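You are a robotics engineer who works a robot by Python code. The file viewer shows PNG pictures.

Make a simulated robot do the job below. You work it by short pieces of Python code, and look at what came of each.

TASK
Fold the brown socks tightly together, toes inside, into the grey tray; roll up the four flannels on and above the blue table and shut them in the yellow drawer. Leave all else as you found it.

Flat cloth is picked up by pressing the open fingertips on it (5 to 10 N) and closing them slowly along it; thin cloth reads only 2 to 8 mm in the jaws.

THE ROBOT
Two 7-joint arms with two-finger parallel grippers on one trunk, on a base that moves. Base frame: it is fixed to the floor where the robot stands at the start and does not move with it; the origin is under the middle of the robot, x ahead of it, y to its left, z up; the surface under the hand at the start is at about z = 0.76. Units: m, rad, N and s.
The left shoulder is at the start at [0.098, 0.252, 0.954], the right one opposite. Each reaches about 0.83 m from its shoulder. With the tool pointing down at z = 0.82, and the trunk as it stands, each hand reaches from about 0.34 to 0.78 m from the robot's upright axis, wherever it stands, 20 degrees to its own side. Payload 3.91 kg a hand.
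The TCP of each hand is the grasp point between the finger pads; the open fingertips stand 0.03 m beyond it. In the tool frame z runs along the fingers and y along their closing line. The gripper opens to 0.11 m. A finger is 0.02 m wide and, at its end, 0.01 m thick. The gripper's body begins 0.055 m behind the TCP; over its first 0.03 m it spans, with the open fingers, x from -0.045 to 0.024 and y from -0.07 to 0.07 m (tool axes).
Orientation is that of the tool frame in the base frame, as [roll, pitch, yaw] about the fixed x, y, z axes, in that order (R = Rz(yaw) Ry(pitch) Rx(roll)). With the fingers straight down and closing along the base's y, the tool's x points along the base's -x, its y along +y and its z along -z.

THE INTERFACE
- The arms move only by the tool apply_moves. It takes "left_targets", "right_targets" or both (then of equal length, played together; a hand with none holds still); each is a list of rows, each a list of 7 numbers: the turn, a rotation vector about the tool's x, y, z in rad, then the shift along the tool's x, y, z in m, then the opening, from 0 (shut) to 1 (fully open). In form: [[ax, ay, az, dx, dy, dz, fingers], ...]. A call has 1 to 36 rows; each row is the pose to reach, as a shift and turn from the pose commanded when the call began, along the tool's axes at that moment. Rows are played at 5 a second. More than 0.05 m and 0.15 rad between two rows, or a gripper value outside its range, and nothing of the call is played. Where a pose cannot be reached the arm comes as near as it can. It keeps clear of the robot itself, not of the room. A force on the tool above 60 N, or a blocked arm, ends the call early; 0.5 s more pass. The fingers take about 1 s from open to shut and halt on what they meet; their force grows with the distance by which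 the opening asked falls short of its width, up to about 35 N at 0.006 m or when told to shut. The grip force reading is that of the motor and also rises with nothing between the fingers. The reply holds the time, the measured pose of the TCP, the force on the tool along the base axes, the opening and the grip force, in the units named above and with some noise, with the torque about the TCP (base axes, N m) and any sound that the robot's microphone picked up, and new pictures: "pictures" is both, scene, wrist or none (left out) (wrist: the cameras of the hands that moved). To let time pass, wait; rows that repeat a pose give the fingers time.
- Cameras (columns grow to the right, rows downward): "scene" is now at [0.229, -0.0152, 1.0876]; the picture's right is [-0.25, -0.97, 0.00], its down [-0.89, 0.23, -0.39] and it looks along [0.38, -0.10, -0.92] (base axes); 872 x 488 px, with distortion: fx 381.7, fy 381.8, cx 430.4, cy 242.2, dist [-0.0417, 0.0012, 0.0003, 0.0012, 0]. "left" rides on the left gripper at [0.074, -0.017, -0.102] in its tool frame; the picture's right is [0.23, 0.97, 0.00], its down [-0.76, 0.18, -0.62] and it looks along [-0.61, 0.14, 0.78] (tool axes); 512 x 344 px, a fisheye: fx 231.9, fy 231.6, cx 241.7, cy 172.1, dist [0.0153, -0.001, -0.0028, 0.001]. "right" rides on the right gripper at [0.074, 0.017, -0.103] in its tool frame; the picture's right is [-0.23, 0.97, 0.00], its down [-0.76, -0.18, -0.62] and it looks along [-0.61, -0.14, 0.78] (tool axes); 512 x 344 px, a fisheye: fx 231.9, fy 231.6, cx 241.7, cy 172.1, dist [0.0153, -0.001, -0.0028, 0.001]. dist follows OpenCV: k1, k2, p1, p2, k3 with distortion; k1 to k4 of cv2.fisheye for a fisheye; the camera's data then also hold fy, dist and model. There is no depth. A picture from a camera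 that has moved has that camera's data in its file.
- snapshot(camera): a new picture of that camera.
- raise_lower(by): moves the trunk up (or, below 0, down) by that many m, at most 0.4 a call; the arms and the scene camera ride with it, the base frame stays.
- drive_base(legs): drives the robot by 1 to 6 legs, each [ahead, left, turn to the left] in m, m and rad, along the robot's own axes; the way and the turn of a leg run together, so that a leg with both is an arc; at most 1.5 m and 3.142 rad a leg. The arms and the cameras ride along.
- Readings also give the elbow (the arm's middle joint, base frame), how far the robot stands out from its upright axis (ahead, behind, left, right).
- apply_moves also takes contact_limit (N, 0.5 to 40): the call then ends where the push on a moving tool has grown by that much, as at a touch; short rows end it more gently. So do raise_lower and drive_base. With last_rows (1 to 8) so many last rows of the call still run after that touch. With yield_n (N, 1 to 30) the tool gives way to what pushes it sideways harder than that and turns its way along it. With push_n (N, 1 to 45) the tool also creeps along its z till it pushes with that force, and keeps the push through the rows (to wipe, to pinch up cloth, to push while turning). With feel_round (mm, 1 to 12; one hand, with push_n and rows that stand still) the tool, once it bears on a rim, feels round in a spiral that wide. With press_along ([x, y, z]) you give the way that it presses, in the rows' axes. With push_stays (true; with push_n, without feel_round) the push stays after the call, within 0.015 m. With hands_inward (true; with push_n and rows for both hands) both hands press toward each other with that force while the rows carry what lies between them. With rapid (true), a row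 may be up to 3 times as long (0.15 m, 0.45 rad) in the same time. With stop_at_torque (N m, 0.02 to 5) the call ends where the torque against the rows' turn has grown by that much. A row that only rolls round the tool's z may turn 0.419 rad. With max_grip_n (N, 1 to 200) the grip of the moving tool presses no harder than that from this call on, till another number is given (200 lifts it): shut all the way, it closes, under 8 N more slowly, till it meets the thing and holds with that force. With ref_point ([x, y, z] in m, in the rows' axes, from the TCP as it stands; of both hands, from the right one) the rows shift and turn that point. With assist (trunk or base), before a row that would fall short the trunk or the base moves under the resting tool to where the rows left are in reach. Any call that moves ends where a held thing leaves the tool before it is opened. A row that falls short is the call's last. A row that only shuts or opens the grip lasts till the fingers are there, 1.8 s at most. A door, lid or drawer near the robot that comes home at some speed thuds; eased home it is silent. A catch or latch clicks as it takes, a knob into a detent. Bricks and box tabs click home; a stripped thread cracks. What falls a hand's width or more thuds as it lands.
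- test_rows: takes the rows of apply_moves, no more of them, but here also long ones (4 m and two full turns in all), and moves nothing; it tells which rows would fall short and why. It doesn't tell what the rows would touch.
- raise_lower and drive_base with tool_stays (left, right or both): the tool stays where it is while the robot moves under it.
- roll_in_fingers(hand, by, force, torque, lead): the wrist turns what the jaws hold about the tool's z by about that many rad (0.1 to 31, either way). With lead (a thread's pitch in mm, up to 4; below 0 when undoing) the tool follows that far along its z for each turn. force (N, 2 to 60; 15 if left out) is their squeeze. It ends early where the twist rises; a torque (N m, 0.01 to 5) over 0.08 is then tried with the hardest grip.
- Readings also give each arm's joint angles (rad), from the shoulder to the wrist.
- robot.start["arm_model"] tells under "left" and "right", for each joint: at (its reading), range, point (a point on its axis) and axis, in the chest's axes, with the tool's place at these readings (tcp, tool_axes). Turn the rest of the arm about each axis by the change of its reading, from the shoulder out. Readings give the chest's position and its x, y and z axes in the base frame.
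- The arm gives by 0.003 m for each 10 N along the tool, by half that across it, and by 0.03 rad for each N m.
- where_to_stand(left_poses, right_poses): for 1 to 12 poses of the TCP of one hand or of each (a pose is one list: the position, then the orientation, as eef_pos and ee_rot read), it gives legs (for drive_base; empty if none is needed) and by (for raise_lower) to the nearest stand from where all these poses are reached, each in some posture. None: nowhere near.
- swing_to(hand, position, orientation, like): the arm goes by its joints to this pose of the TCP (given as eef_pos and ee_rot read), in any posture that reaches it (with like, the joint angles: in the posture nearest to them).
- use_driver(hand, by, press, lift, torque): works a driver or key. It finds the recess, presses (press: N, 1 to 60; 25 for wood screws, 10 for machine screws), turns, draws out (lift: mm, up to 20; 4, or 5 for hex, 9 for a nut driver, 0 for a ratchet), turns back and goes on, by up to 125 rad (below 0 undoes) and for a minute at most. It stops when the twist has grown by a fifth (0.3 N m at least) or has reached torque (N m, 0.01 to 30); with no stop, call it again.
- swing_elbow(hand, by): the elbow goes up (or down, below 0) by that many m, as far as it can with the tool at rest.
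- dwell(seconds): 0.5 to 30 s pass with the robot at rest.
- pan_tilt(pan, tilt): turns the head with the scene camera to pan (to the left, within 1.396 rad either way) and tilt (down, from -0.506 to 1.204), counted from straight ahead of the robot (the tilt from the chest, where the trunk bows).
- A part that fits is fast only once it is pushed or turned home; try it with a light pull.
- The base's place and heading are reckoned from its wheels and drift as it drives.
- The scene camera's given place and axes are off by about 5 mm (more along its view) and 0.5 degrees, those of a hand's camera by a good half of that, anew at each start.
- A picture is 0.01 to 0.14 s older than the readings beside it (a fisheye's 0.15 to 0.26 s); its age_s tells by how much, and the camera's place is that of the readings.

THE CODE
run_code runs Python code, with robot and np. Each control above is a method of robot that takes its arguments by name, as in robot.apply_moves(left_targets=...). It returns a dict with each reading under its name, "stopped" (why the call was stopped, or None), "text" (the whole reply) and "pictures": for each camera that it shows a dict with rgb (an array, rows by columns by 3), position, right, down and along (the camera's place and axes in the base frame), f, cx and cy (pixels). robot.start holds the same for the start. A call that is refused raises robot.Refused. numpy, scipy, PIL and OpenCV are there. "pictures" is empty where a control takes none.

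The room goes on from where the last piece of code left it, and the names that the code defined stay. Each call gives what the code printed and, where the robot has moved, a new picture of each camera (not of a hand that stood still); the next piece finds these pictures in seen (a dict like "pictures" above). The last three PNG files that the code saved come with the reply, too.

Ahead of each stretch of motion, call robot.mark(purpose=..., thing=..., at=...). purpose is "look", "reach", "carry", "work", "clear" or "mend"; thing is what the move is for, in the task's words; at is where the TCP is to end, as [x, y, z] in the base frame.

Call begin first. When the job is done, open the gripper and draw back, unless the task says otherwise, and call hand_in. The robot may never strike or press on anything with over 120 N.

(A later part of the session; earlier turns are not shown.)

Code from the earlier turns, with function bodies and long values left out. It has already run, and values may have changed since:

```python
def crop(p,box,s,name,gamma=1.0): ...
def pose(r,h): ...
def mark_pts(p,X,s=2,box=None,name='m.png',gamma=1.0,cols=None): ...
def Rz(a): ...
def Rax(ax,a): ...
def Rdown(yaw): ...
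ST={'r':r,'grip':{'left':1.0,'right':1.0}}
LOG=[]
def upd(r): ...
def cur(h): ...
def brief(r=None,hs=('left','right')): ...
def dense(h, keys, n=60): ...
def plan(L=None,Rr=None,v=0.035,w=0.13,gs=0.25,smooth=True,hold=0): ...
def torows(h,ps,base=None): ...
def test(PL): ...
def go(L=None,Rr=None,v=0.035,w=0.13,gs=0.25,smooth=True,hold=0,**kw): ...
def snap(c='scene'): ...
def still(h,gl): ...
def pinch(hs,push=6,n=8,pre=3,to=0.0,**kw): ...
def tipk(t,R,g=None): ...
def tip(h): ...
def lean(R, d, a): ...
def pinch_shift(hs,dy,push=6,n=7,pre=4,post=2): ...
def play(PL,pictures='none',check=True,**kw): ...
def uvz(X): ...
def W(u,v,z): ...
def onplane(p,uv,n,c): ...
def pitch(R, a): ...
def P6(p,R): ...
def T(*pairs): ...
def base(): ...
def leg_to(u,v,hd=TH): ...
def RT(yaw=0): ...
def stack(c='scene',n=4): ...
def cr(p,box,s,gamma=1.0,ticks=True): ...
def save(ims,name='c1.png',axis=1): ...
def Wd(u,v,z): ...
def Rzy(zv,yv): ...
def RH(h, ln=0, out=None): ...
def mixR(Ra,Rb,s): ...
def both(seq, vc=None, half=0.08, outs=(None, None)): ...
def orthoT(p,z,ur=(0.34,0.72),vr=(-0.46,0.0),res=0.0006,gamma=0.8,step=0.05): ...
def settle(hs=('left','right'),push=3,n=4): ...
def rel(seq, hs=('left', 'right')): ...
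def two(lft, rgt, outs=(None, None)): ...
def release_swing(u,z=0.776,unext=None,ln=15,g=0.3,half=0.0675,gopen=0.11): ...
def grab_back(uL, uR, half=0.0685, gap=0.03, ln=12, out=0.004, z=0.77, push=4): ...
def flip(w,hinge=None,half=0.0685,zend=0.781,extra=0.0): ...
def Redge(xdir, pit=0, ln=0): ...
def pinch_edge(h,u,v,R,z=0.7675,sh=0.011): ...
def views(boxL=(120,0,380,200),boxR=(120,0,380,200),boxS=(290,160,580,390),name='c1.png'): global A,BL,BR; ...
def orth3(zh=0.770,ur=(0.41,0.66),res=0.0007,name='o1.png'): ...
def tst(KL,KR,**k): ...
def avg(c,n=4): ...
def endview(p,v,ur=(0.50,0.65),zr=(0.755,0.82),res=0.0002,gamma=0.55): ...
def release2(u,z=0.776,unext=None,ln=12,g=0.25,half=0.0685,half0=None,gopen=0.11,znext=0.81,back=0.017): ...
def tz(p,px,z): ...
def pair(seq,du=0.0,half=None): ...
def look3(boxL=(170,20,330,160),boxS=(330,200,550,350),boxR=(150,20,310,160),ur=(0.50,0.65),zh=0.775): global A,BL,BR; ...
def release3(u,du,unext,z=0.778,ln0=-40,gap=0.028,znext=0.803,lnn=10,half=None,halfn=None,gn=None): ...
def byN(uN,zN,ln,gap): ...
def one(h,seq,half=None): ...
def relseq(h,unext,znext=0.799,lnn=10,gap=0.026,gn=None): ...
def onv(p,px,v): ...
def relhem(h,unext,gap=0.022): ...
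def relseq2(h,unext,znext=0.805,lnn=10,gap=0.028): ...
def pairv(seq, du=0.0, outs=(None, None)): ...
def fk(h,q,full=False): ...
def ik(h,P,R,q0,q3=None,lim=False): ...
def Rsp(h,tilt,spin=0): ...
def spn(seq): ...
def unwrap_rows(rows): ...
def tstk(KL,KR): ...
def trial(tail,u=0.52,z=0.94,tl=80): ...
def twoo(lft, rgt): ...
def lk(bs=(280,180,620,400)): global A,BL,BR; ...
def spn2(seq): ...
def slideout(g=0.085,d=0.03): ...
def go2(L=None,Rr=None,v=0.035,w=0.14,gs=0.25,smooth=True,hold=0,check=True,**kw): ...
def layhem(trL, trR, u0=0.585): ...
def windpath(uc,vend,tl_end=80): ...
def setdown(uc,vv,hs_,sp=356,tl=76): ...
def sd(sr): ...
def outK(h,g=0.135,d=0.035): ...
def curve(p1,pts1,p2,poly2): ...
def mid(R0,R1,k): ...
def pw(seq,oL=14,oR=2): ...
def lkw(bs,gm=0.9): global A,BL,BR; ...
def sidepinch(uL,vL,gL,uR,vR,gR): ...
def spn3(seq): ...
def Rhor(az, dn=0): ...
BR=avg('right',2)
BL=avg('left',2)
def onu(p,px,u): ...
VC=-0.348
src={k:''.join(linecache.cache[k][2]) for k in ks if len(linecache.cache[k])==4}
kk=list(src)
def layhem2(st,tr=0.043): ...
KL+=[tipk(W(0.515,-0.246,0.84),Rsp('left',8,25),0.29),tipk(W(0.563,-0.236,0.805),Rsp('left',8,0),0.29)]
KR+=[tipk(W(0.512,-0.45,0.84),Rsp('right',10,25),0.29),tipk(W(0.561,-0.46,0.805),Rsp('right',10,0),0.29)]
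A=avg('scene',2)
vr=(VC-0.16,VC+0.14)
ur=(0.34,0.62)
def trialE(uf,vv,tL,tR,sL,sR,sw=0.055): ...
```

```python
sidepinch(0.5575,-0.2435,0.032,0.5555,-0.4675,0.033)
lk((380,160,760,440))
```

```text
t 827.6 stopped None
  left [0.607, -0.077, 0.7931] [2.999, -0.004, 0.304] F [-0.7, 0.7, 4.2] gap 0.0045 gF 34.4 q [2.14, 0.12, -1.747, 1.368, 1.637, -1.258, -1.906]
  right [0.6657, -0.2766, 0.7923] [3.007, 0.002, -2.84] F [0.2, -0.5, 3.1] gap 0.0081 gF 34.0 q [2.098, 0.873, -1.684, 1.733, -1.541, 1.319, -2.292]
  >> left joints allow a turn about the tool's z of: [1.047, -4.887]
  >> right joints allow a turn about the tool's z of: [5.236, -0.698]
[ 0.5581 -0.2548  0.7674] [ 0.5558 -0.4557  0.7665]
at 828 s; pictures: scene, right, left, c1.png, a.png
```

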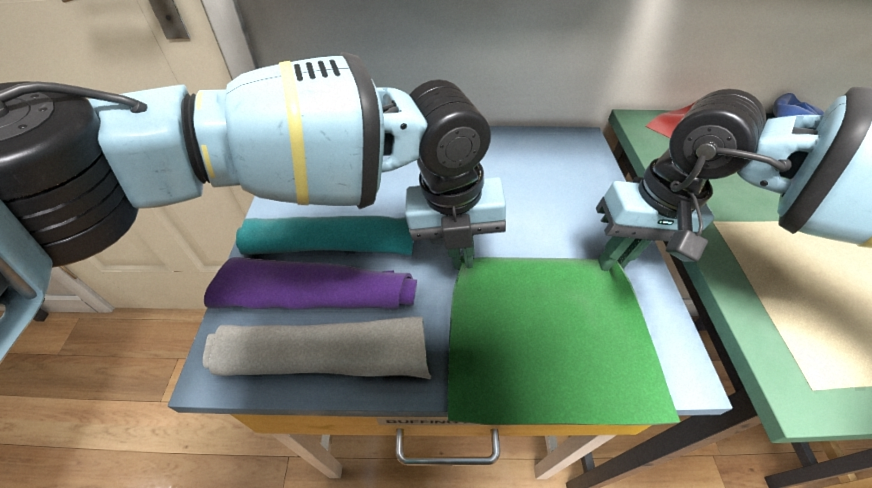

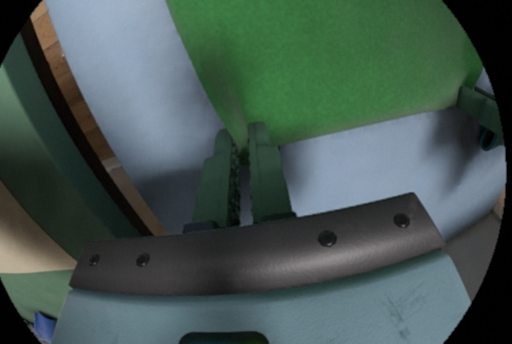

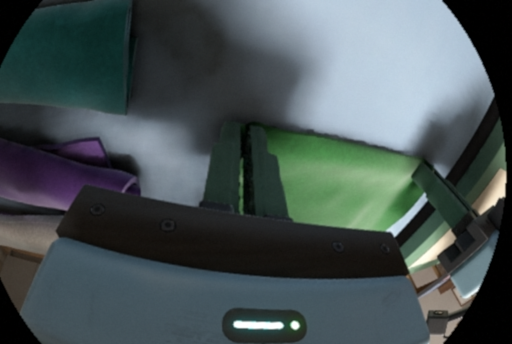

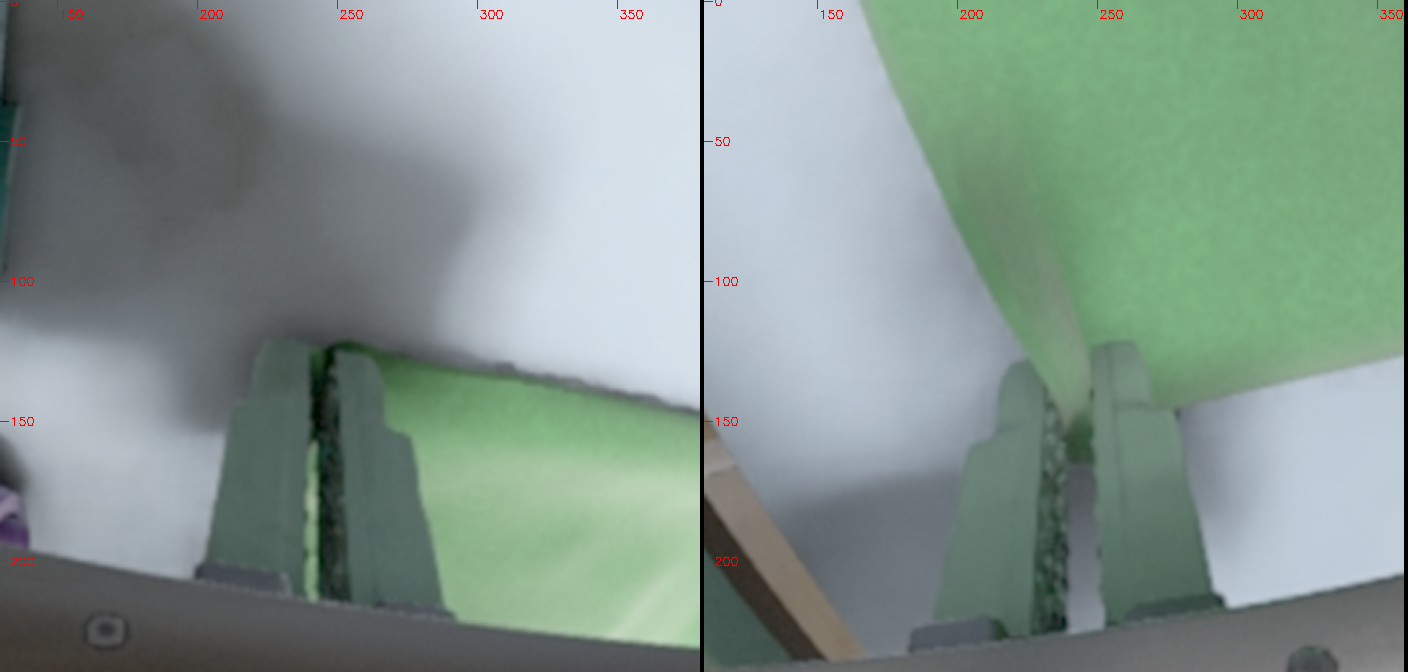

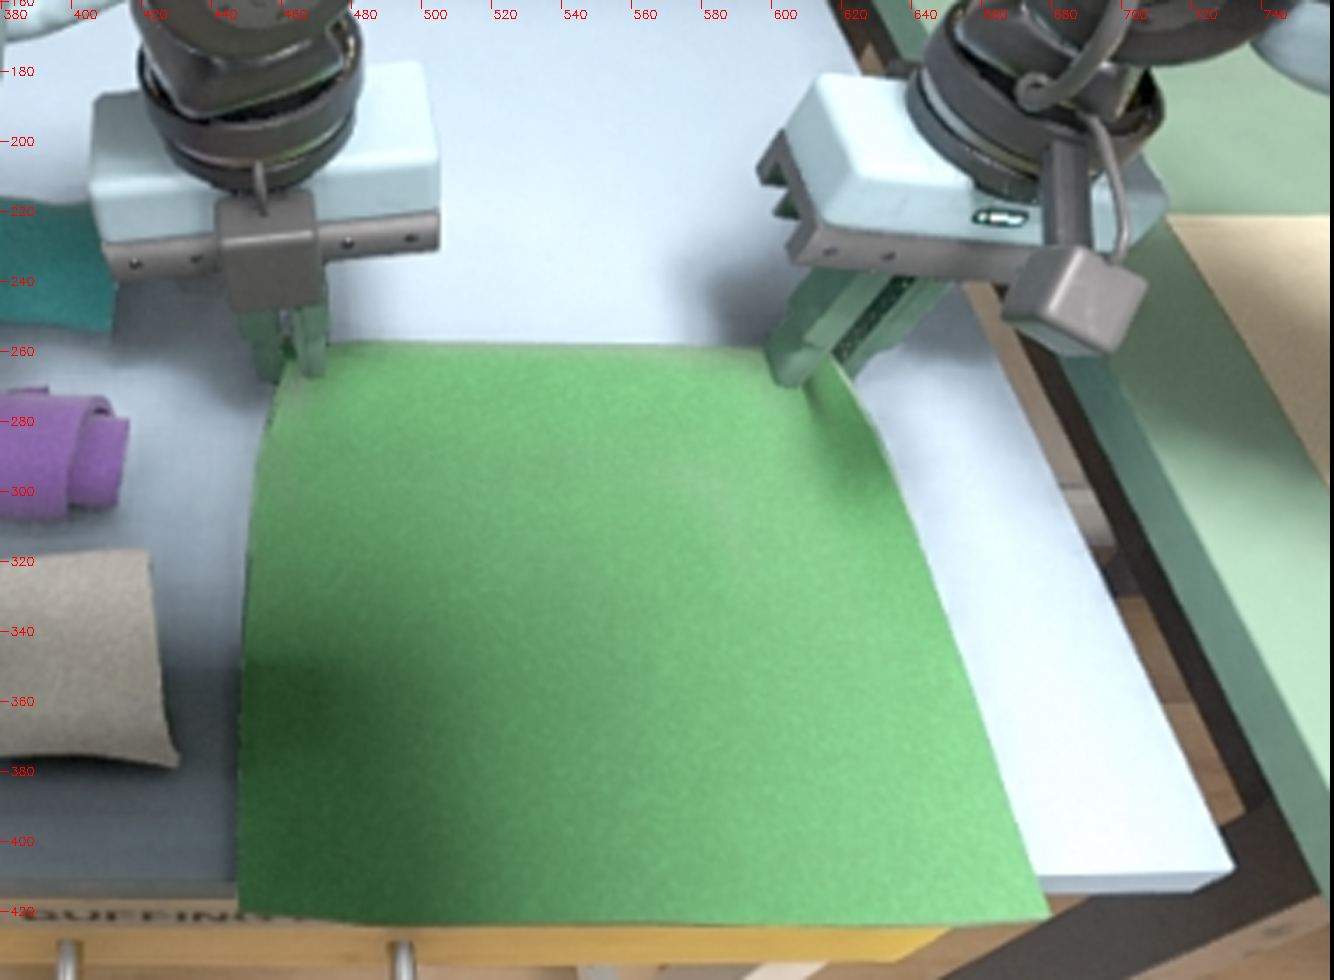

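```python
for l in LOG:
    if l['time']>560 and l.get('left_gripper_force',0)>20 and l.get('right_gripper_force',0)>20: print(l['time'],l['left_finger_gap'],l['right_finger_gap'],np.round(uvz(np.array(l['left_eef_pos'])),3))
BL=avg('left',6);BR=avg('right',6);A=avg('scene',6)
save([cr(BL,(215,110,285,190),8,0.5),cr(A,(440,240,485,285),12,0.7)],'c1.png')
save([cr(BR,(445,60,512,150),8,0.5),cr(BL,(390,140,470,220),8,0.5)],'a.png')
```

```text
562.2 0.0042 0.0034 [ 0.521 -0.208  0.934]
567.1 0.0042 0.0031 [ 0.519 -0.208  0.933]
570.9 0.0042 0.0028 [ 0.52  -0.204  0.933]
573.0 0.0042 0.0028 [ 0.519 -0.059  0.933]
575.6 0.0042 0.0028 [0.672 0.076 0.862]
578.3 0.0042 0.0028 [0.604 0.075 0.792]
636.3 0.0045 0.0045 [ 0.566 -0.227  0.797]
641.7 0.0025 0.0031 [ 0.519 -0.084  0.932]
647.2 0.0025 0.0031 [0.579 0.074 0.863]
650.3 0.0025 0.0031 [0.513 0.066 0.791]
693.9 0.0039 0.0031 [ 0.513 -0.29   1.1  ]
696.8 0.0039 0.0028 [ 0.439 -0.255  1.046]
704.3 0.0039 0.0028 [ 0.58  -0.251  0.984]
723.7 0.0042 0.005 [ 0.505 -0.154  0.94 ]
727.7 0.0039 0.0048 [ 0.501 -0.069  0.918]
730.8 0.0039 0.0045 [0.497 0.068 0.862]
733.7 0.0039 0.0045 [0.429 0.066 0.792]
827.6 0.0045 0.0081 [ 0.558 -0.251  0.793]
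at 828 s; pictures: c1.png, a.png
```

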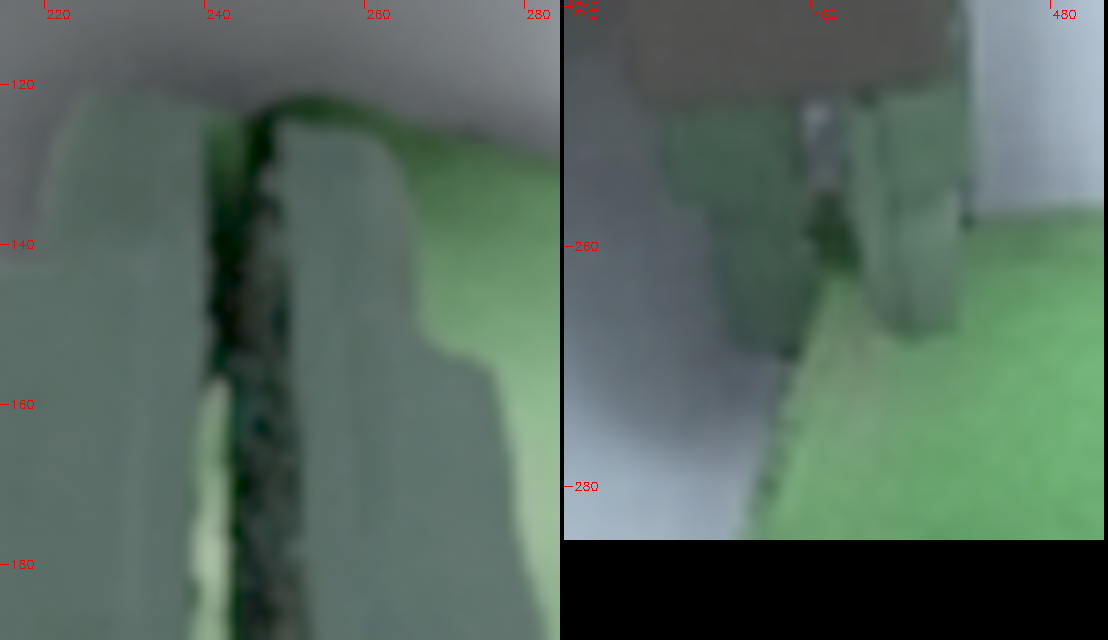

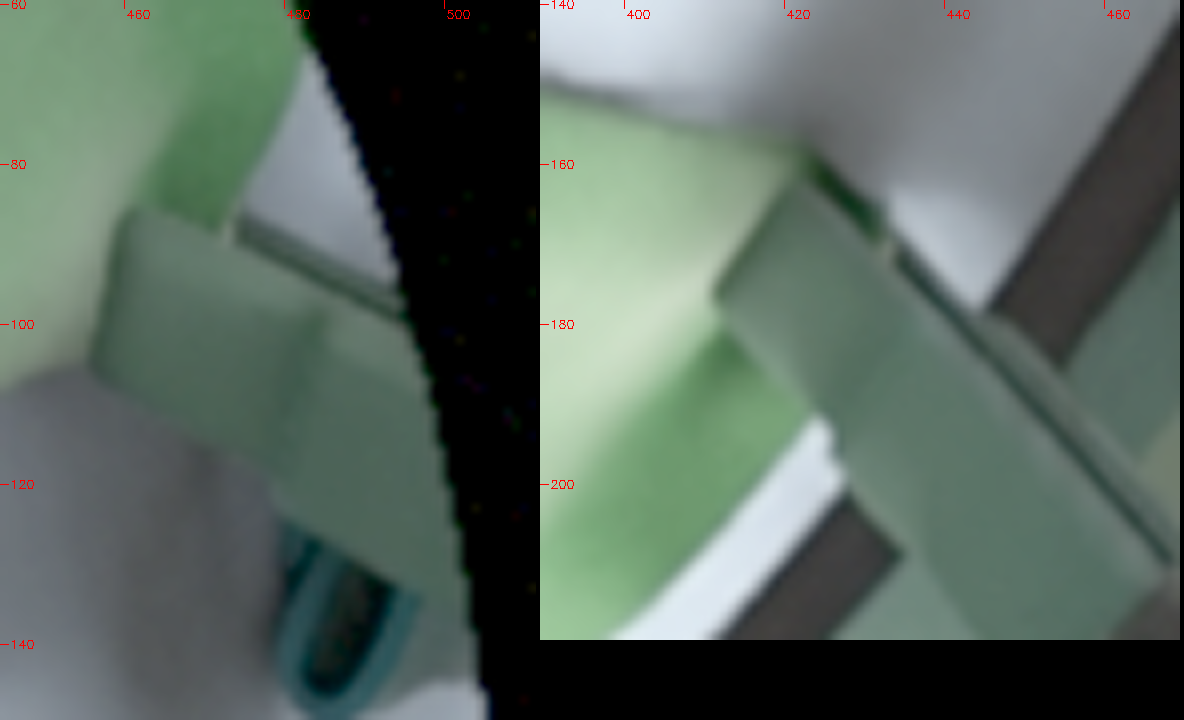

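```python
a=uvz(tip('left'));b=uvz(tip('right'));h0=np.linalg.norm(a-b)/2;vc=(a[1]+b[1])/2;um=(a[0]+b[0])/2;print(h0,vc)
seq=[(um-0.004,vc,h0+0.0003,0.80,18,18,0,0,0),(um-0.015,vc,h0+0.001,0.84,35,35,0,0,0),(0.53,vc+0.003,h0+0.003,0.91,60,60,12,12,0),(0.52,vc+0.006,h0+0.004,0.95,82,82,45,45,0),
     (0.52,vc+0.012,h0+0.005,0.955,84,84,100,100,0),(0.525,vc+0.02,h0+0.0055,0.95,84,84,165,165,0)]
KL,KR=spn2(seq)
KL[0]=tipk(W(a[0]*0.6+um*0.4-0.004,a[1],0.80),Rsp('left',18,0),0);KR[0]=tipk(W(b[0]*0.6+um*0.4-0.004,b[1],0.80),Rsp('right',18,0),0)
robot.mark(purpose="work",thing="green flannel",at=list(W(0.525,vc+0.02,0.95)))
go2(KL,KR,v=0.028,w=0.143);brief()
lk((380,100,760,380))
```

```text
0.10043632897139154 -0.35522788801002547
t 833.8 stopped None
  left [0.5611, -0.0414, 0.9511] [-1.682, 0.262, -2.878] F [0.6, 0.3, -0.9] gap 0.0039 gF 34.8 q [1.737, 0.709, -1.246, 1.833, 2.452, -0.571, 0.14]
  right [0.6394, -0.2929, 0.9506] [-1.676, -0.255, 0.325] F [-0.9, 0.2, 0.0] gap 0.0056 gF 25.7 q [2.065, 1.22, -1.681, 1.677, -0.068, 1.093, -0.415]
  >> left joints allow a turn about the tool's z of: [3.491, -3.142]
  >> right joints allow a turn about the tool's z of: [3.665, -2.793]
at 834 s; pictures: scene, right, left, c1.png, a.png
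```

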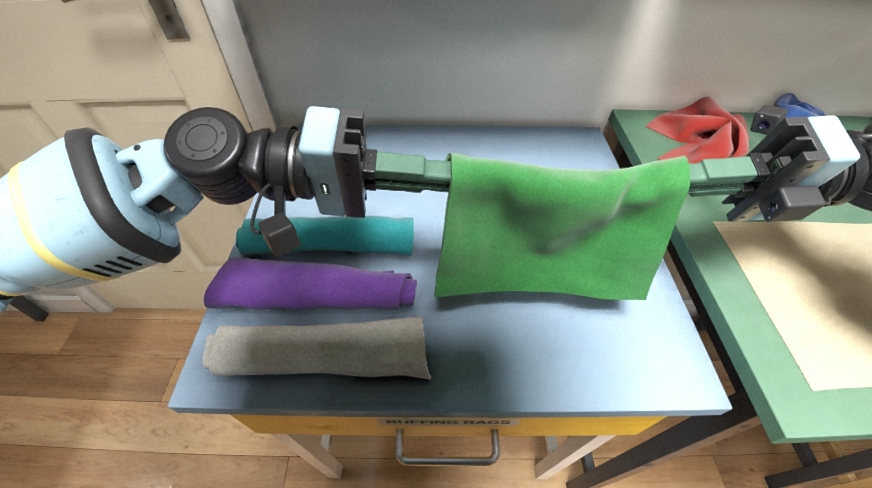

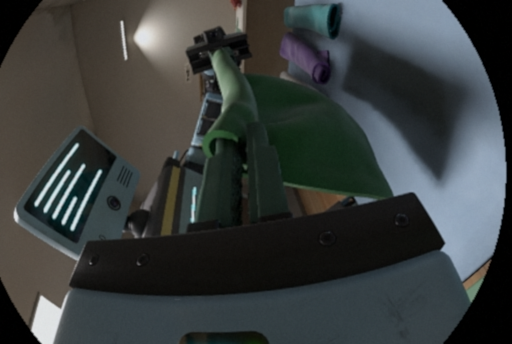

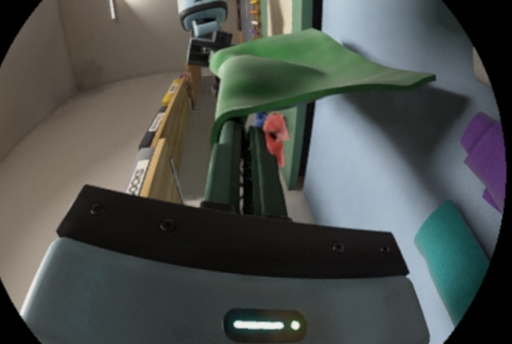

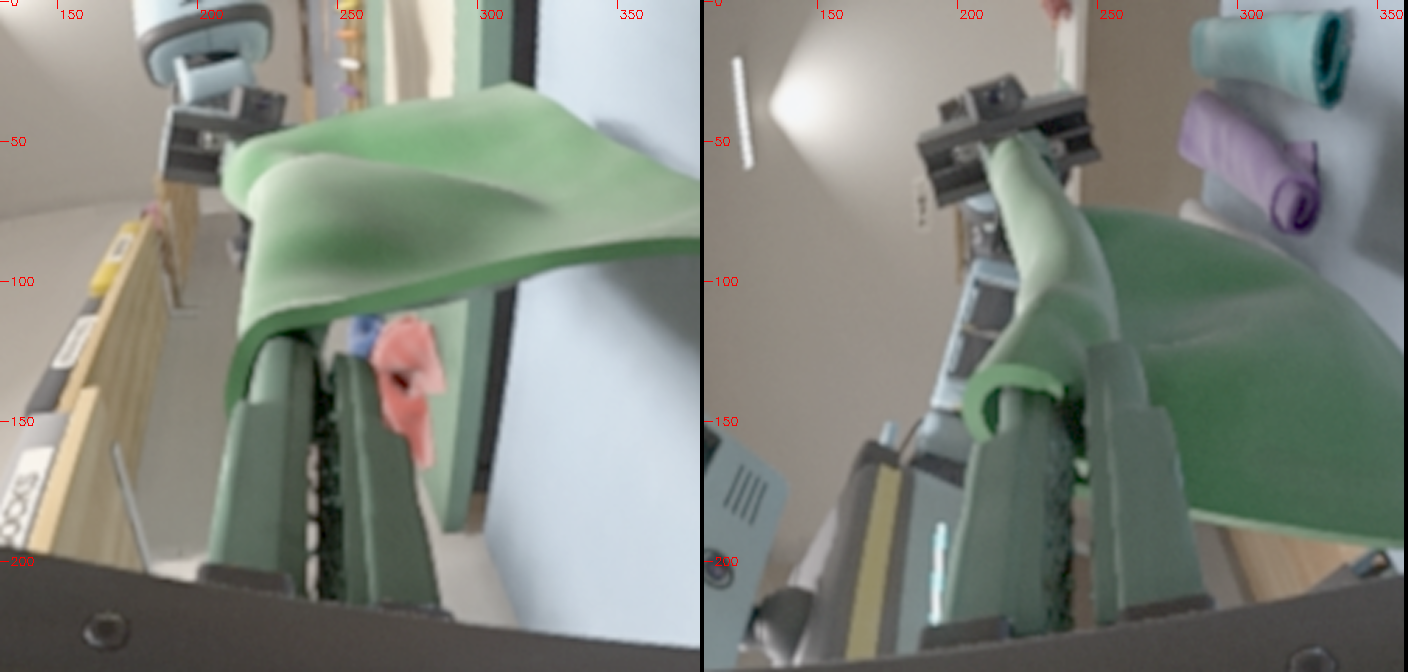

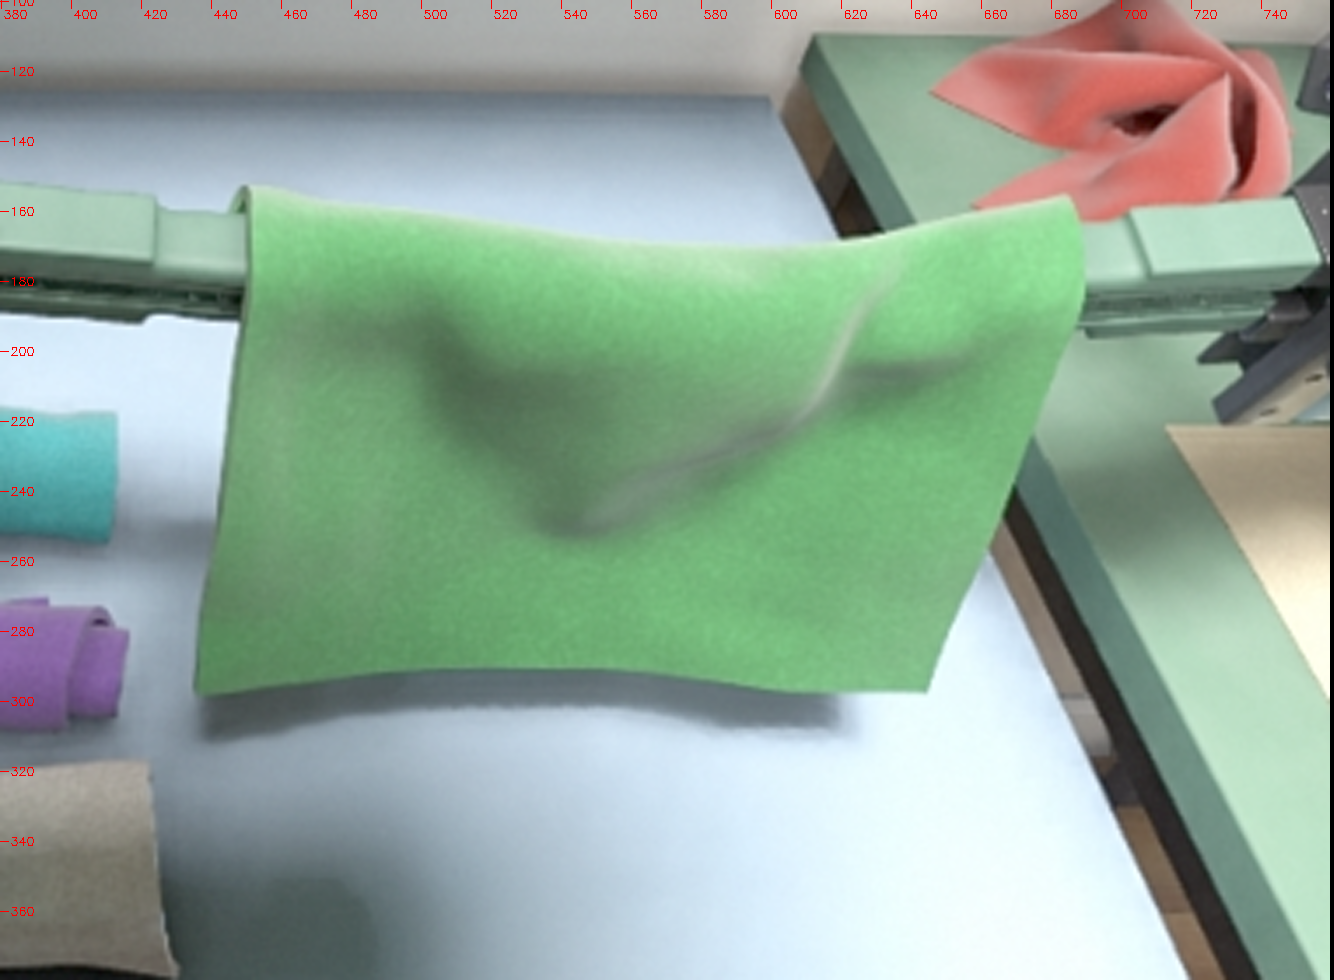

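```python
print(T((A,(436,297)),(BL,(436,77))),T((A,(644,297)),(BL,(313,30))),T((A,(644,297)),(BR,(392,197))))
print(uvz(tip('left')),uvz(tip('right')))
print(tz(A,(450,153),0.975),tz(A,(686,157),0.975))
```

```text
(array([ 0.4758, -0.2153,  0.8168]), [array([-1.4,  2.7]), array([-3.9,  2.5])]) (array([ 0.4743, -0.4622,  0.8147]), [array([-1.1,  5.1]), array([-2.7,  2.6])]) (array([ 0.4794, -0.4621,  0.8191]), [array([-1.1, -0.6]), array([0.1, 1.5])])
[ 0.5244 -0.2295  0.9483] [ 0.5258 -0.4412  0.948 ]
[ 0.5445 -0.229   0.975 ] [ 0.5419 -0.4604  0.975 ]
at 834 s; pictures: none, as the robot has not moved
```

```python
h1=h0+0.0075;vv=-0.25
def pathG(sL,sR,tL=57,tR=55,uf=0.675):
    return spn3([(0.54,-0.30,h0+0.0065,0.945,0,84,84,215,215,0),(0.575,-0.27,h1,0.935,0,83,82,268,270,0),(0.64,-0.256,h1,0.915,0,78,76,310,316,0),(0.70,vv,h1,0.89,0,72,70,sL-20,sR-24,0),(uf+0.062,vv,h1,0.858,0,66,65,sL-7,sR-8,0),
      (uf+0.058,vv,h1,0.84,0,64,62,sL-4,sR-5,0),(uf+0.042,vv,h1,0.823,0,tL+4,tR+5,sL-2,sR-3,0),(uf+0.02,vv,h1,0.802,0,tL+1,tR+2,sL-1,sR-1,0),(uf,vv,h1,0.785,0,tL,tR,sL,sR,0)])
for s in(356,364,372,380,388):
    KL,KR=pathG(s,s);print(s,tstk(KL,None)[:130],'|',tstk(None,KR)[:130])
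```

```text
356 left hand would fall short: row 5 (row 5: the arm is stretched; short by 0.005 m and 0.017 rad; another posture of the arm reaches | right hand would fall short: row 5, 6 (row 5: the arm is stretched; short by 0.008 m and 0.035 rad; another posture of the arm rea
364 left hand would fall short: row 5, 9 (row 5: joint 7 at its end (1 is at the shoulder); short by 0.005 m and 0.017 rad; another po | right hand would fall short: row 5, 7, 8, 9 (row 5: the arm is stretched; short by 0.008 m and 0.035 rad; another posture of the a
372 left hand would fall short: row 5 (row 5: joint 7 at its end (1 is at the shoulder); short by 0.006 m and 0.035 rad; another postu | right hand would fall short: row 5 (row 5: the arm is stretched; short by 0.008 m and 0.035 rad; another posture of the arm reache
380 left hand would fall short: row 4, 5, 6, 7, 8, 9 (row 4: joint 5, 7 at its end (1 is at the shoulder); short by 0.006 m and 0.105  | right hand would fall short: row 5, 6, 7, 8, 9 (row 5: joint 3, 7 at its end (1 is at the shoulder); short by 0.01 m and 0.07 rad;
388 left hand would fall short: row 4, 5, 6, 7, 8, 9 (row 4: joint 5, 7 at its end (1 is at the shoulder); short by 0.014 m and 0.244  | right hand would fall short: row 5, 6, 7, 8, 9 (row 5: joint 3, 7 at its end (1 is at the shoulder); short by 0.023 m and 0.157 ra
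at 835 s; pictures: scene
```

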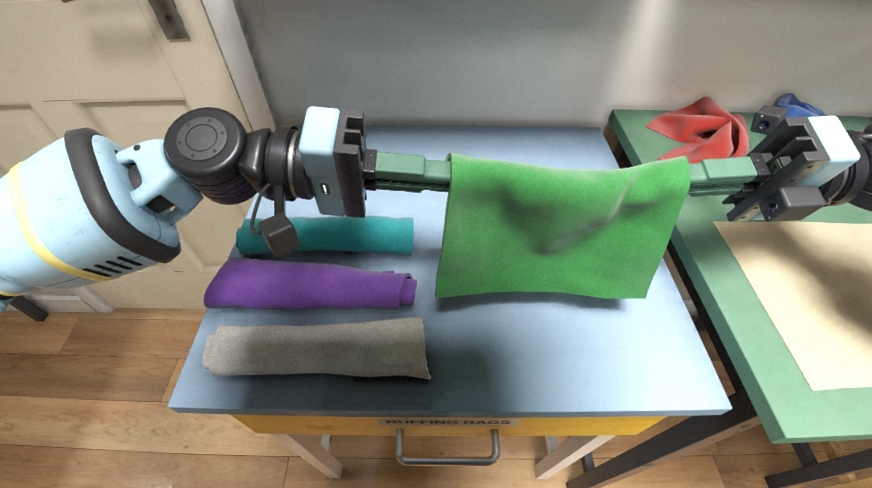

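```python
def pathG(sL,sR,tL=57,tR=55,uf=0.668,um=0.722):
    return spn3([(0.54,-0.30,h0+0.0065,0.945,0,84,84,215,215,0),(0.575,-0.27,h1,0.935,0,83,82,268,270,0),(0.635,-0.256,h1,0.915,0,78,76,312,316,0),(0.695,vv,h1,0.892,0,72,70,sL-22,sR-24,0),(um,vv,h1,0.862,0,66,65,sL-9,sR-9,0),
      (um,vv,h1,0.84,0,64,62,sL-5,sR-5,0),(uf+0.04,vv,h1,0.821,0,tL+4,tR+5,sL-2,sR-3,0),(uf+0.02,vv,h1,0.801,0,tL+1,tR+2,sL-1,sR-1,0),(uf,vv,h1,0.785,0,tL,tR,sL,sR,0)])
ok=None
for sl,sr in((370,370),(366,366),(362,362),(358,358),(354,354)):
    KL,KR=pathG(sl,sr)
    try: n=go2(KL,KR,v=0.028,w=0.143,check='only');ok=(sl,sr);print('ok',ok,n);break
    except Exception as e: print(sl,sr,str(e)[:400])
if ok:
    robot.mark(purpose="work",thing="green flannel",at=list(W(0.722,vv,0.87)))
    go2(KL[:5],KR[:5],v=0.028,w=0.143);brief()
    lk((320,80,640,300))
```

```text
370 370 not played (30 rows): left hand would fall short: row 28, 29, 30 (row 28: the arm would meet the robot's body; short by 0.006 m and 0.017 rad; another posture of the arm reaches the last pose; with assist the robot looks for a place from which the rows are in reach)
366 366 not played (29 rows): left hand would fall short: row 28, 29 (row 28: the arm would meet the robot's body; short by 0.024 m and 0.035 rad; another posture of the arm reaches the last pose; with assist the robot looks for a place from which the rows are in reach)
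362 362 not played (29 rows): left hand would fall short: row 28, 29 (row 28: the arm would meet the robot's body; short by 0.01 m and 0.017 rad; another posture of the arm reaches the last pose; with assist the robot looks for a place from which the rows are in reach)
ok (358, 358) 28
t 840.4 stopped None
  left [0.7253, 0.0976, 0.8721] [1.999, -0.178, 0.218] F [0.6, -0.5, -0.3] gap 0.0034 gF 35.2 q [1.955, 0.283, -1.382, 0.562, 2.517, -1.29, 2.971]
  right [0.8029, -0.154, 0.8728] [2.019, 0.171, -2.766] F [-1.2, 1.1, 0.2] gap 0.0053 gF 25.2 q [2.161, 0.346, -2.229, 0.511, 0.188, 1.375, 2.716]
  >> left joints allow a turn about the tool's z of: [5.934, 0.0]
  >> right joints allow a turn about the tool's z of: [0.349, -5.934]
at 841 s; pictures: scene, right, left, c1.png, a.png
```

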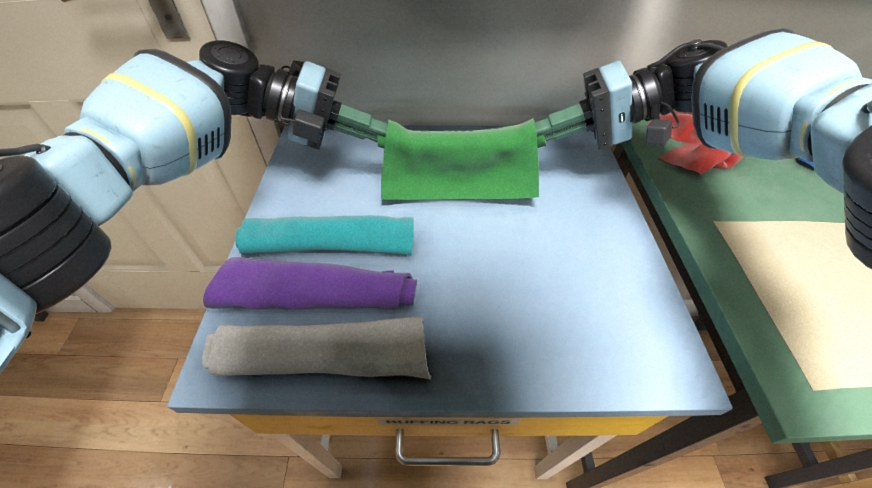

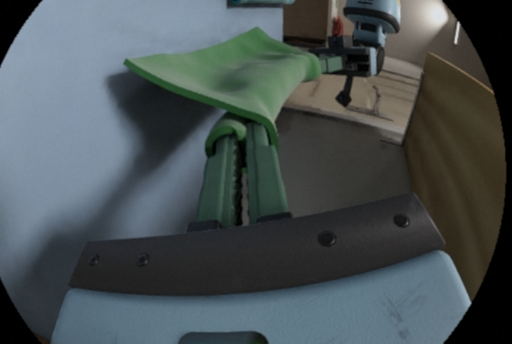

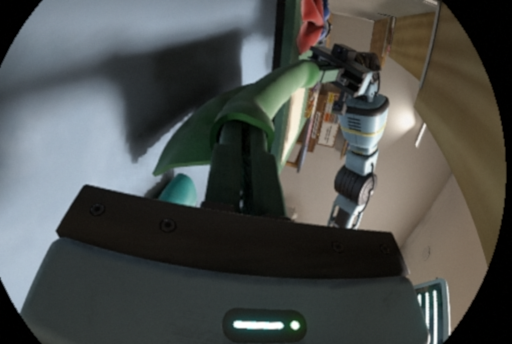

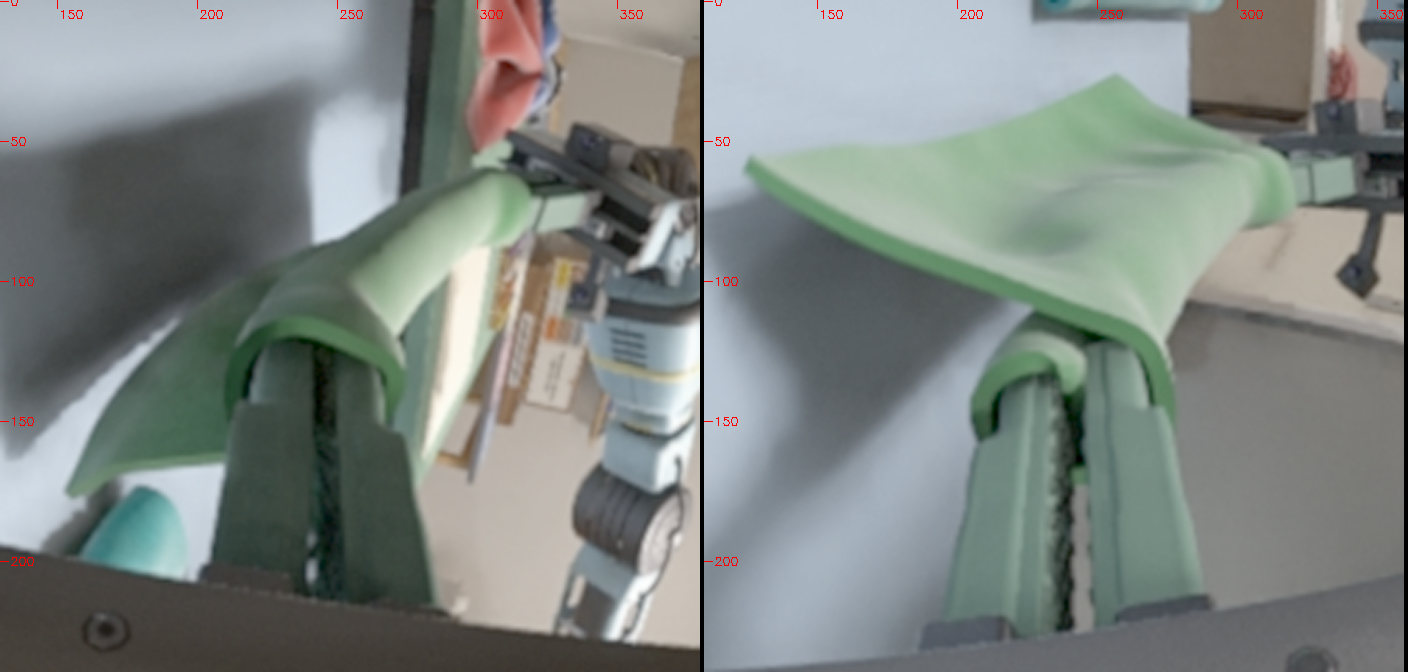

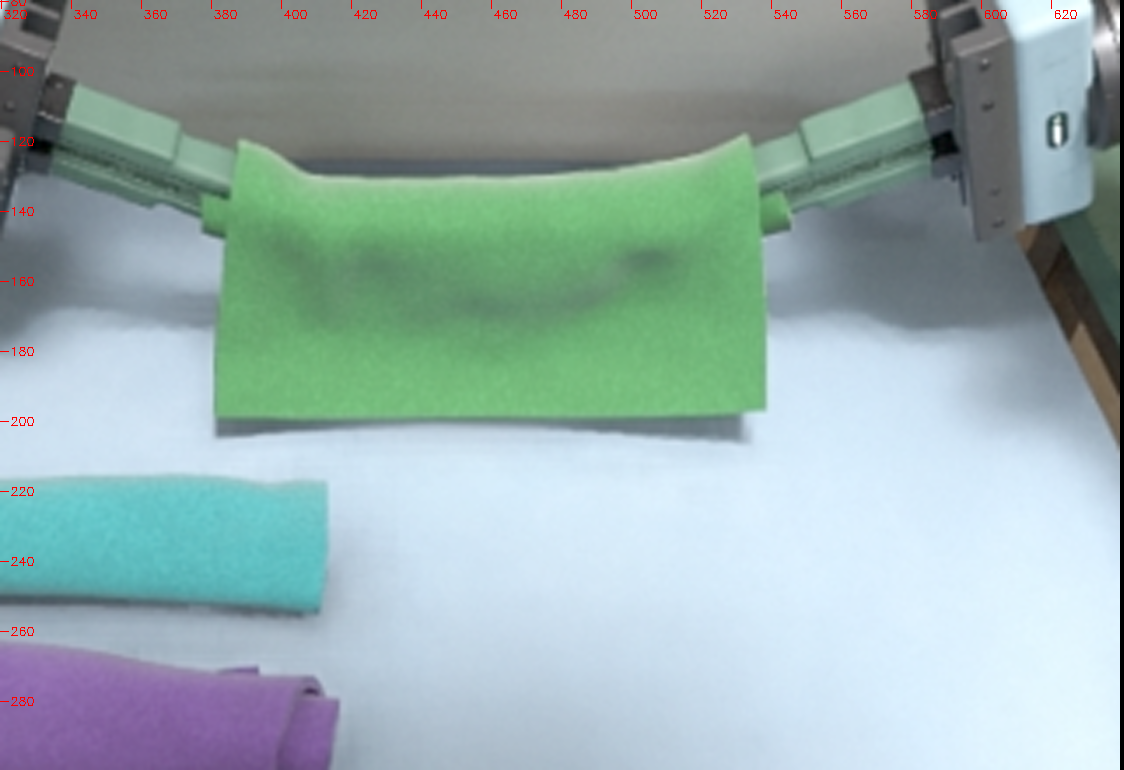

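```python
print(T((A,(381,199)),(BL,(154,175)),(BR,(257,26))),T((A,(538,197)),(BR,(125,58))))
print(T((BL,(154,175)),(BR,(257,26))))
print(uvz(tip('left')),uvz(tip('right')))
print(uvz(np.array(ST['r']['left_elbow'])),uvz(np.array(ST['r']['right_elbow'])))
```

```text
(array([ 0.6698, -0.1324,  0.7855]), [array([0.1, 3.1]), array([2.2, 2.1]), array([1.2, 3.3])]) (array([ 0.6664, -0.3764,  0.7964]), [array([1.4, 2.2]), array([5.4, 2.9])])
(array([ 0.6668, -0.1336,  0.7824]), [array([1.2, 2.8]), array([-1.1,  1.4])])
[ 0.7222 -0.1425  0.8615] [ 0.7229 -0.3585  0.8617]
[0.4195 0.1061 0.9839] [ 0.4229 -0.5527  1.0271]
at 841 s; pictures: none, as the robot has not moved
```

```python
print([l for l in ST['r']['text'].split('\n') if l.startswith(('stands out','chest','trunk'))])
def sweep(du,vv,sL,sR,tL=57,tR=55):
    uc=0.663+du
    return spn3([(uc+0.055,vv,h1,0.842,0,65,64,349+(sL-349)*0.2,349+(sR-349)*0.2,0),(uc+0.03,vv,h1,0.834,0,63,62,349+(sL-349)*0.45,349+(sR-349)*0.45,0),(uc+0.005,vv,h1,0.823,0,tL+4,tR+5,349+(sL-349)*0.7,349+(sR-349)*0.7,0),
       (uc-0.017,vv,h1,0.806,0,tL+2,tR+2,349+(sL-349)*0.9,349+(sR-349)*0.9,0),(uc-0.036,vv,h1,0.785,0,tL,tR,sL,sR,0)])
for v_ in(-0.25,-0.22):
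  for s in(368,360,354,348):
    SL,SR=sweep(0,v_,s,s);o=[]
    for K in((SL,None),(None,SR)):
        try: go2(*K,v=0.012,check='only');o.append('ok')
        except Exception as e: o.append(str(e)[20:150])
    print(v_,s,o)
```

```text
['trunk travel left (down, up): [-0.305, 0.209]', 'stands out: [0.81, 0.32, 0.38, 0.43]', 'chest position: [0.1407, -0.1789, 1.0541]', 'chest axes: [[0.7973, 0.2488, -0.5499], [-0.298, 0.9546, -0.0001], [0.5249, 0.164, 0.8352]]']
-0.25 368 [': left hand would fall short: row 5, 6, 7, 8, 9, 10, 11, 12 (row 5: joint 5, 7 at its end (1 is at the shoulder); short by 0.012 m', 'ok']
-0.25 360 [': left hand would fall short: row 6, 7, 8, 9, 10, 11, 12 (row 6: joint 5, 7 at its end (1 is at the shoulder); short by 0.005 m an', 'ok']
-0.25 354 ['ok', 'ok']
-0.25 348 ['ok', 'ok']
-0.22 368 [': left hand would fall short: row 7, 8, 9, 10, 11, 12, 13, 14 (row 7: joint 5, 7 at its end (1 is at the shoulder); short by 0.01 ', 'ok']
-0.22 360 [': left hand would fall short: row 9, 10, 11, 12, 13, 14 (row 9: joint 5, 7 at its end (1 is at the shoulder); short by 0.006 m and', 'ok']
-0.22 354 ['ok', 'ok']
-0.22 348 ['ok', 'ok']
at 841 s; pictures: scene
```

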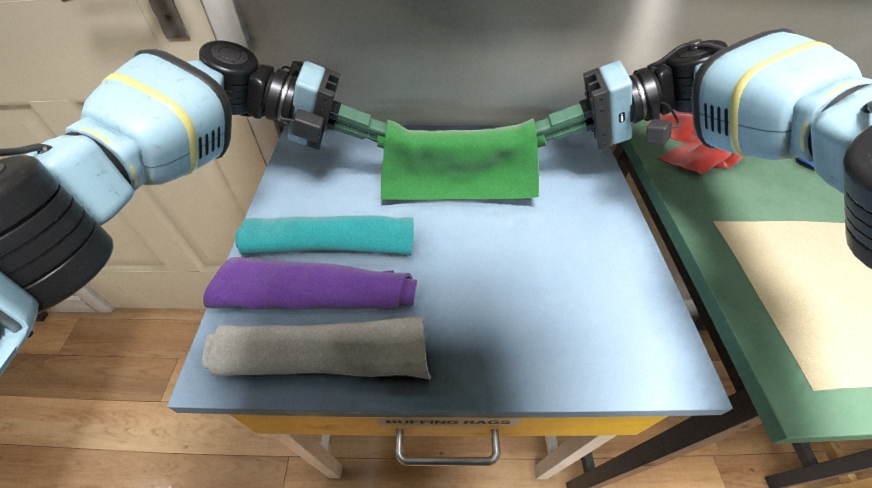

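```python
print(uvz(np.array(BL['position'])))
robot.mark(purpose="carry",thing="green flannel roll",at=list(W(0.772,vv,0.87)))
r=upd(robot.drive_base(legs=[[0.048,0,0]]));brief()
a=uvz(tip('left'));b=uvz(tip('right'));print(a,b,uvz(base()[0]),np.degrees(base()[1]))
lk((320,80,640,320))
```

```text
[ 0.7979 -0.0234  0.9126]
t 842.4 stopped None
  left [0.7728, 0.1128, 0.8711] [1.997, -0.173, 0.218] F [0.9, -1.1, -0.6] gap 0.0034 gF 34.8 q [1.955, 0.278, -1.382, 0.55, 2.519, -1.299, 2.971]
  right [0.85, -0.1394, 0.8722] [2.017, 0.172, -2.765] F [-1.1, 1.0, 0.1] gap 0.0053 gF 24.7 q [2.161, 0.346, -2.229, 0.513, 0.188, 1.374, 2.712]
[ 0.772  -0.1418  0.8605] [ 0.7721 -0.3583  0.8611] [ 0.0682 -0.209   0.    ] 17.47521275149011
at 843 s; pictures: scene, right, left, c1.png, a.png
```

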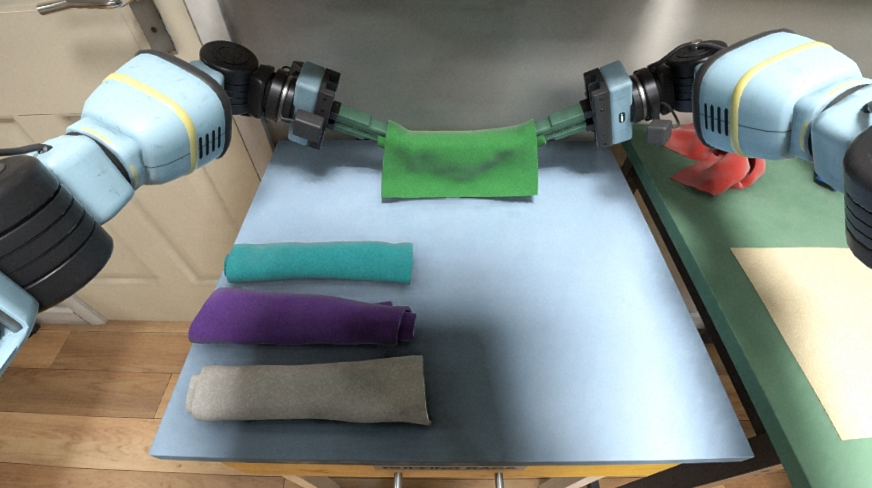

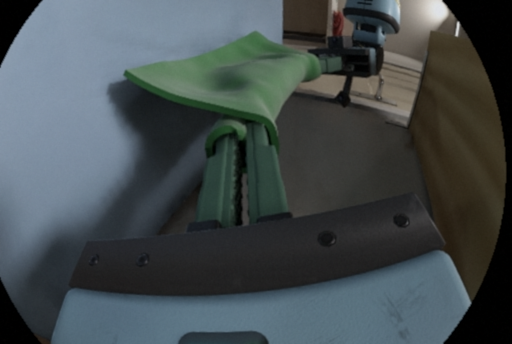

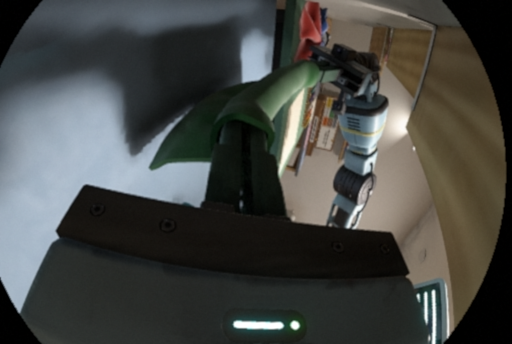

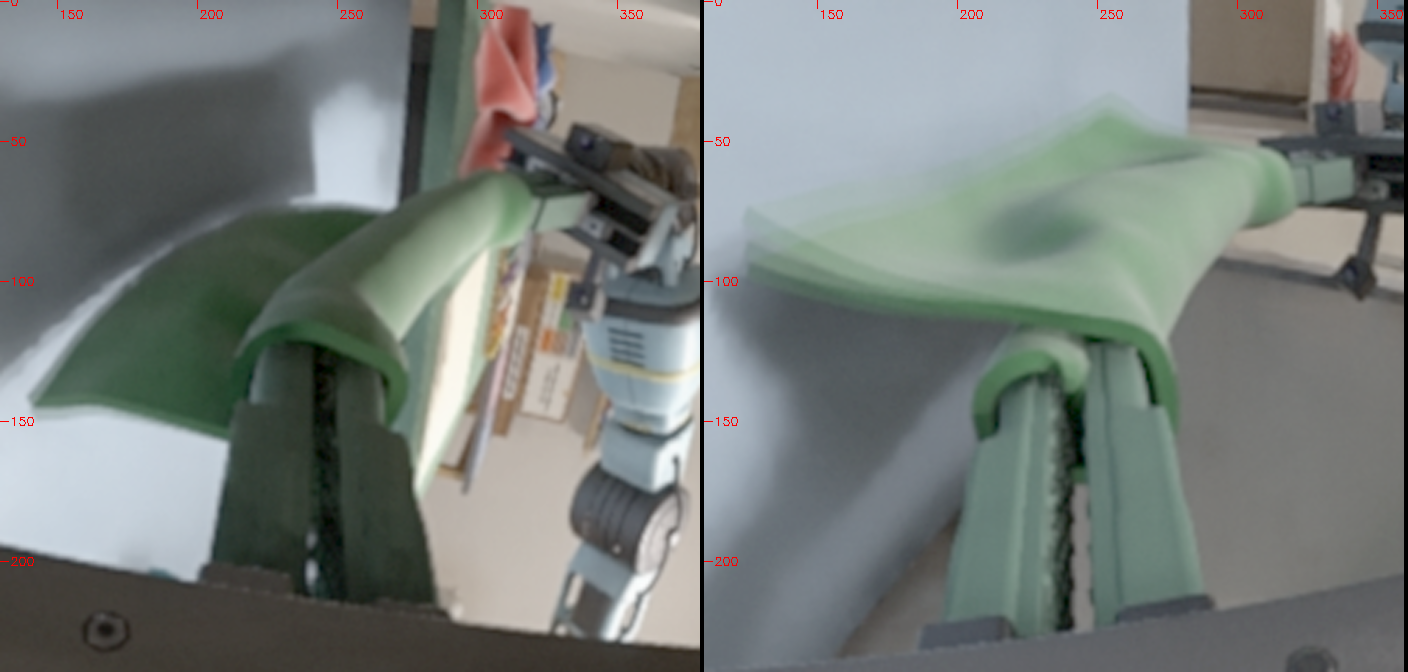

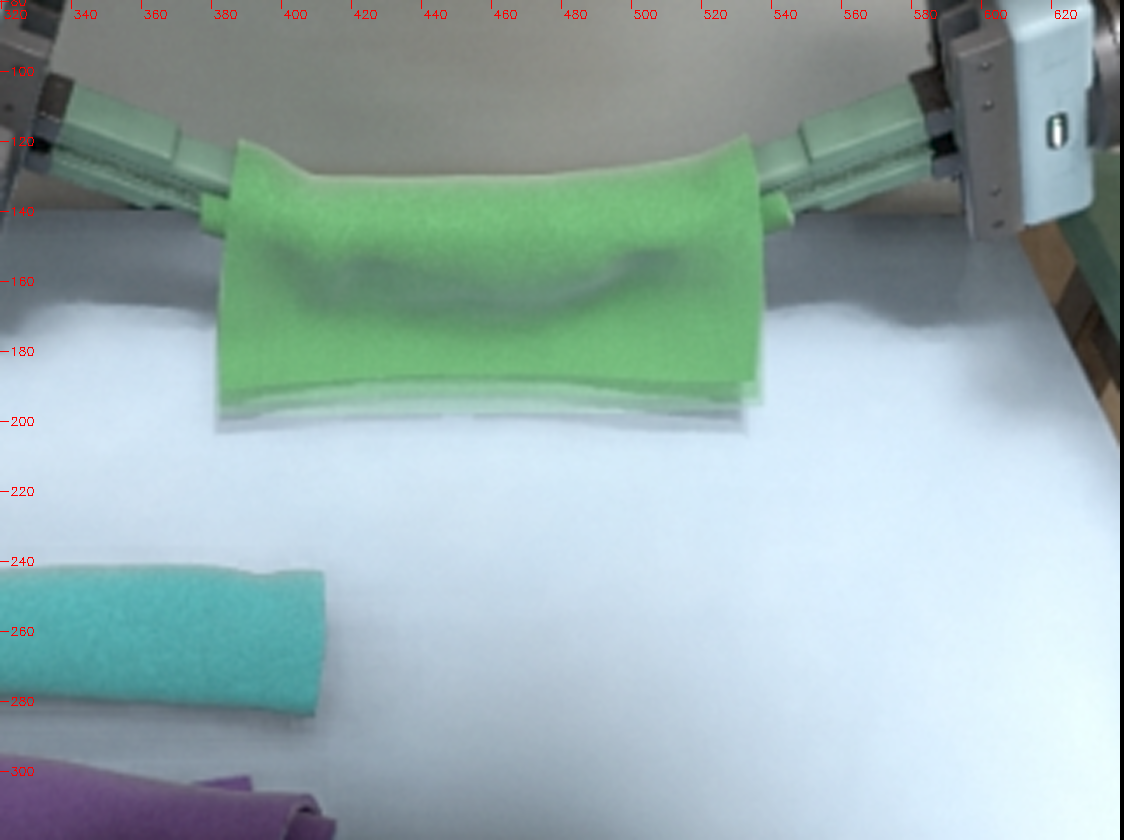

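```python
ims=[]
for i in range(6):
    p=snap('right');ims.append(cr(p,(110,20,300,160),2.2,0.6))
save([np.concatenate(ims[:3],1),np.concatenate(ims[3:],1)],'c1.png',axis=0)
BR=p;BL=snap('left');A=snap('scene')
save([cr(A,(360,110,560,230),4,0.7),cr(BL,(120,60,300,200),3.4,0.6)],'a.png')
```

```text
at 845 s; pictures: c1.png, a.png
```

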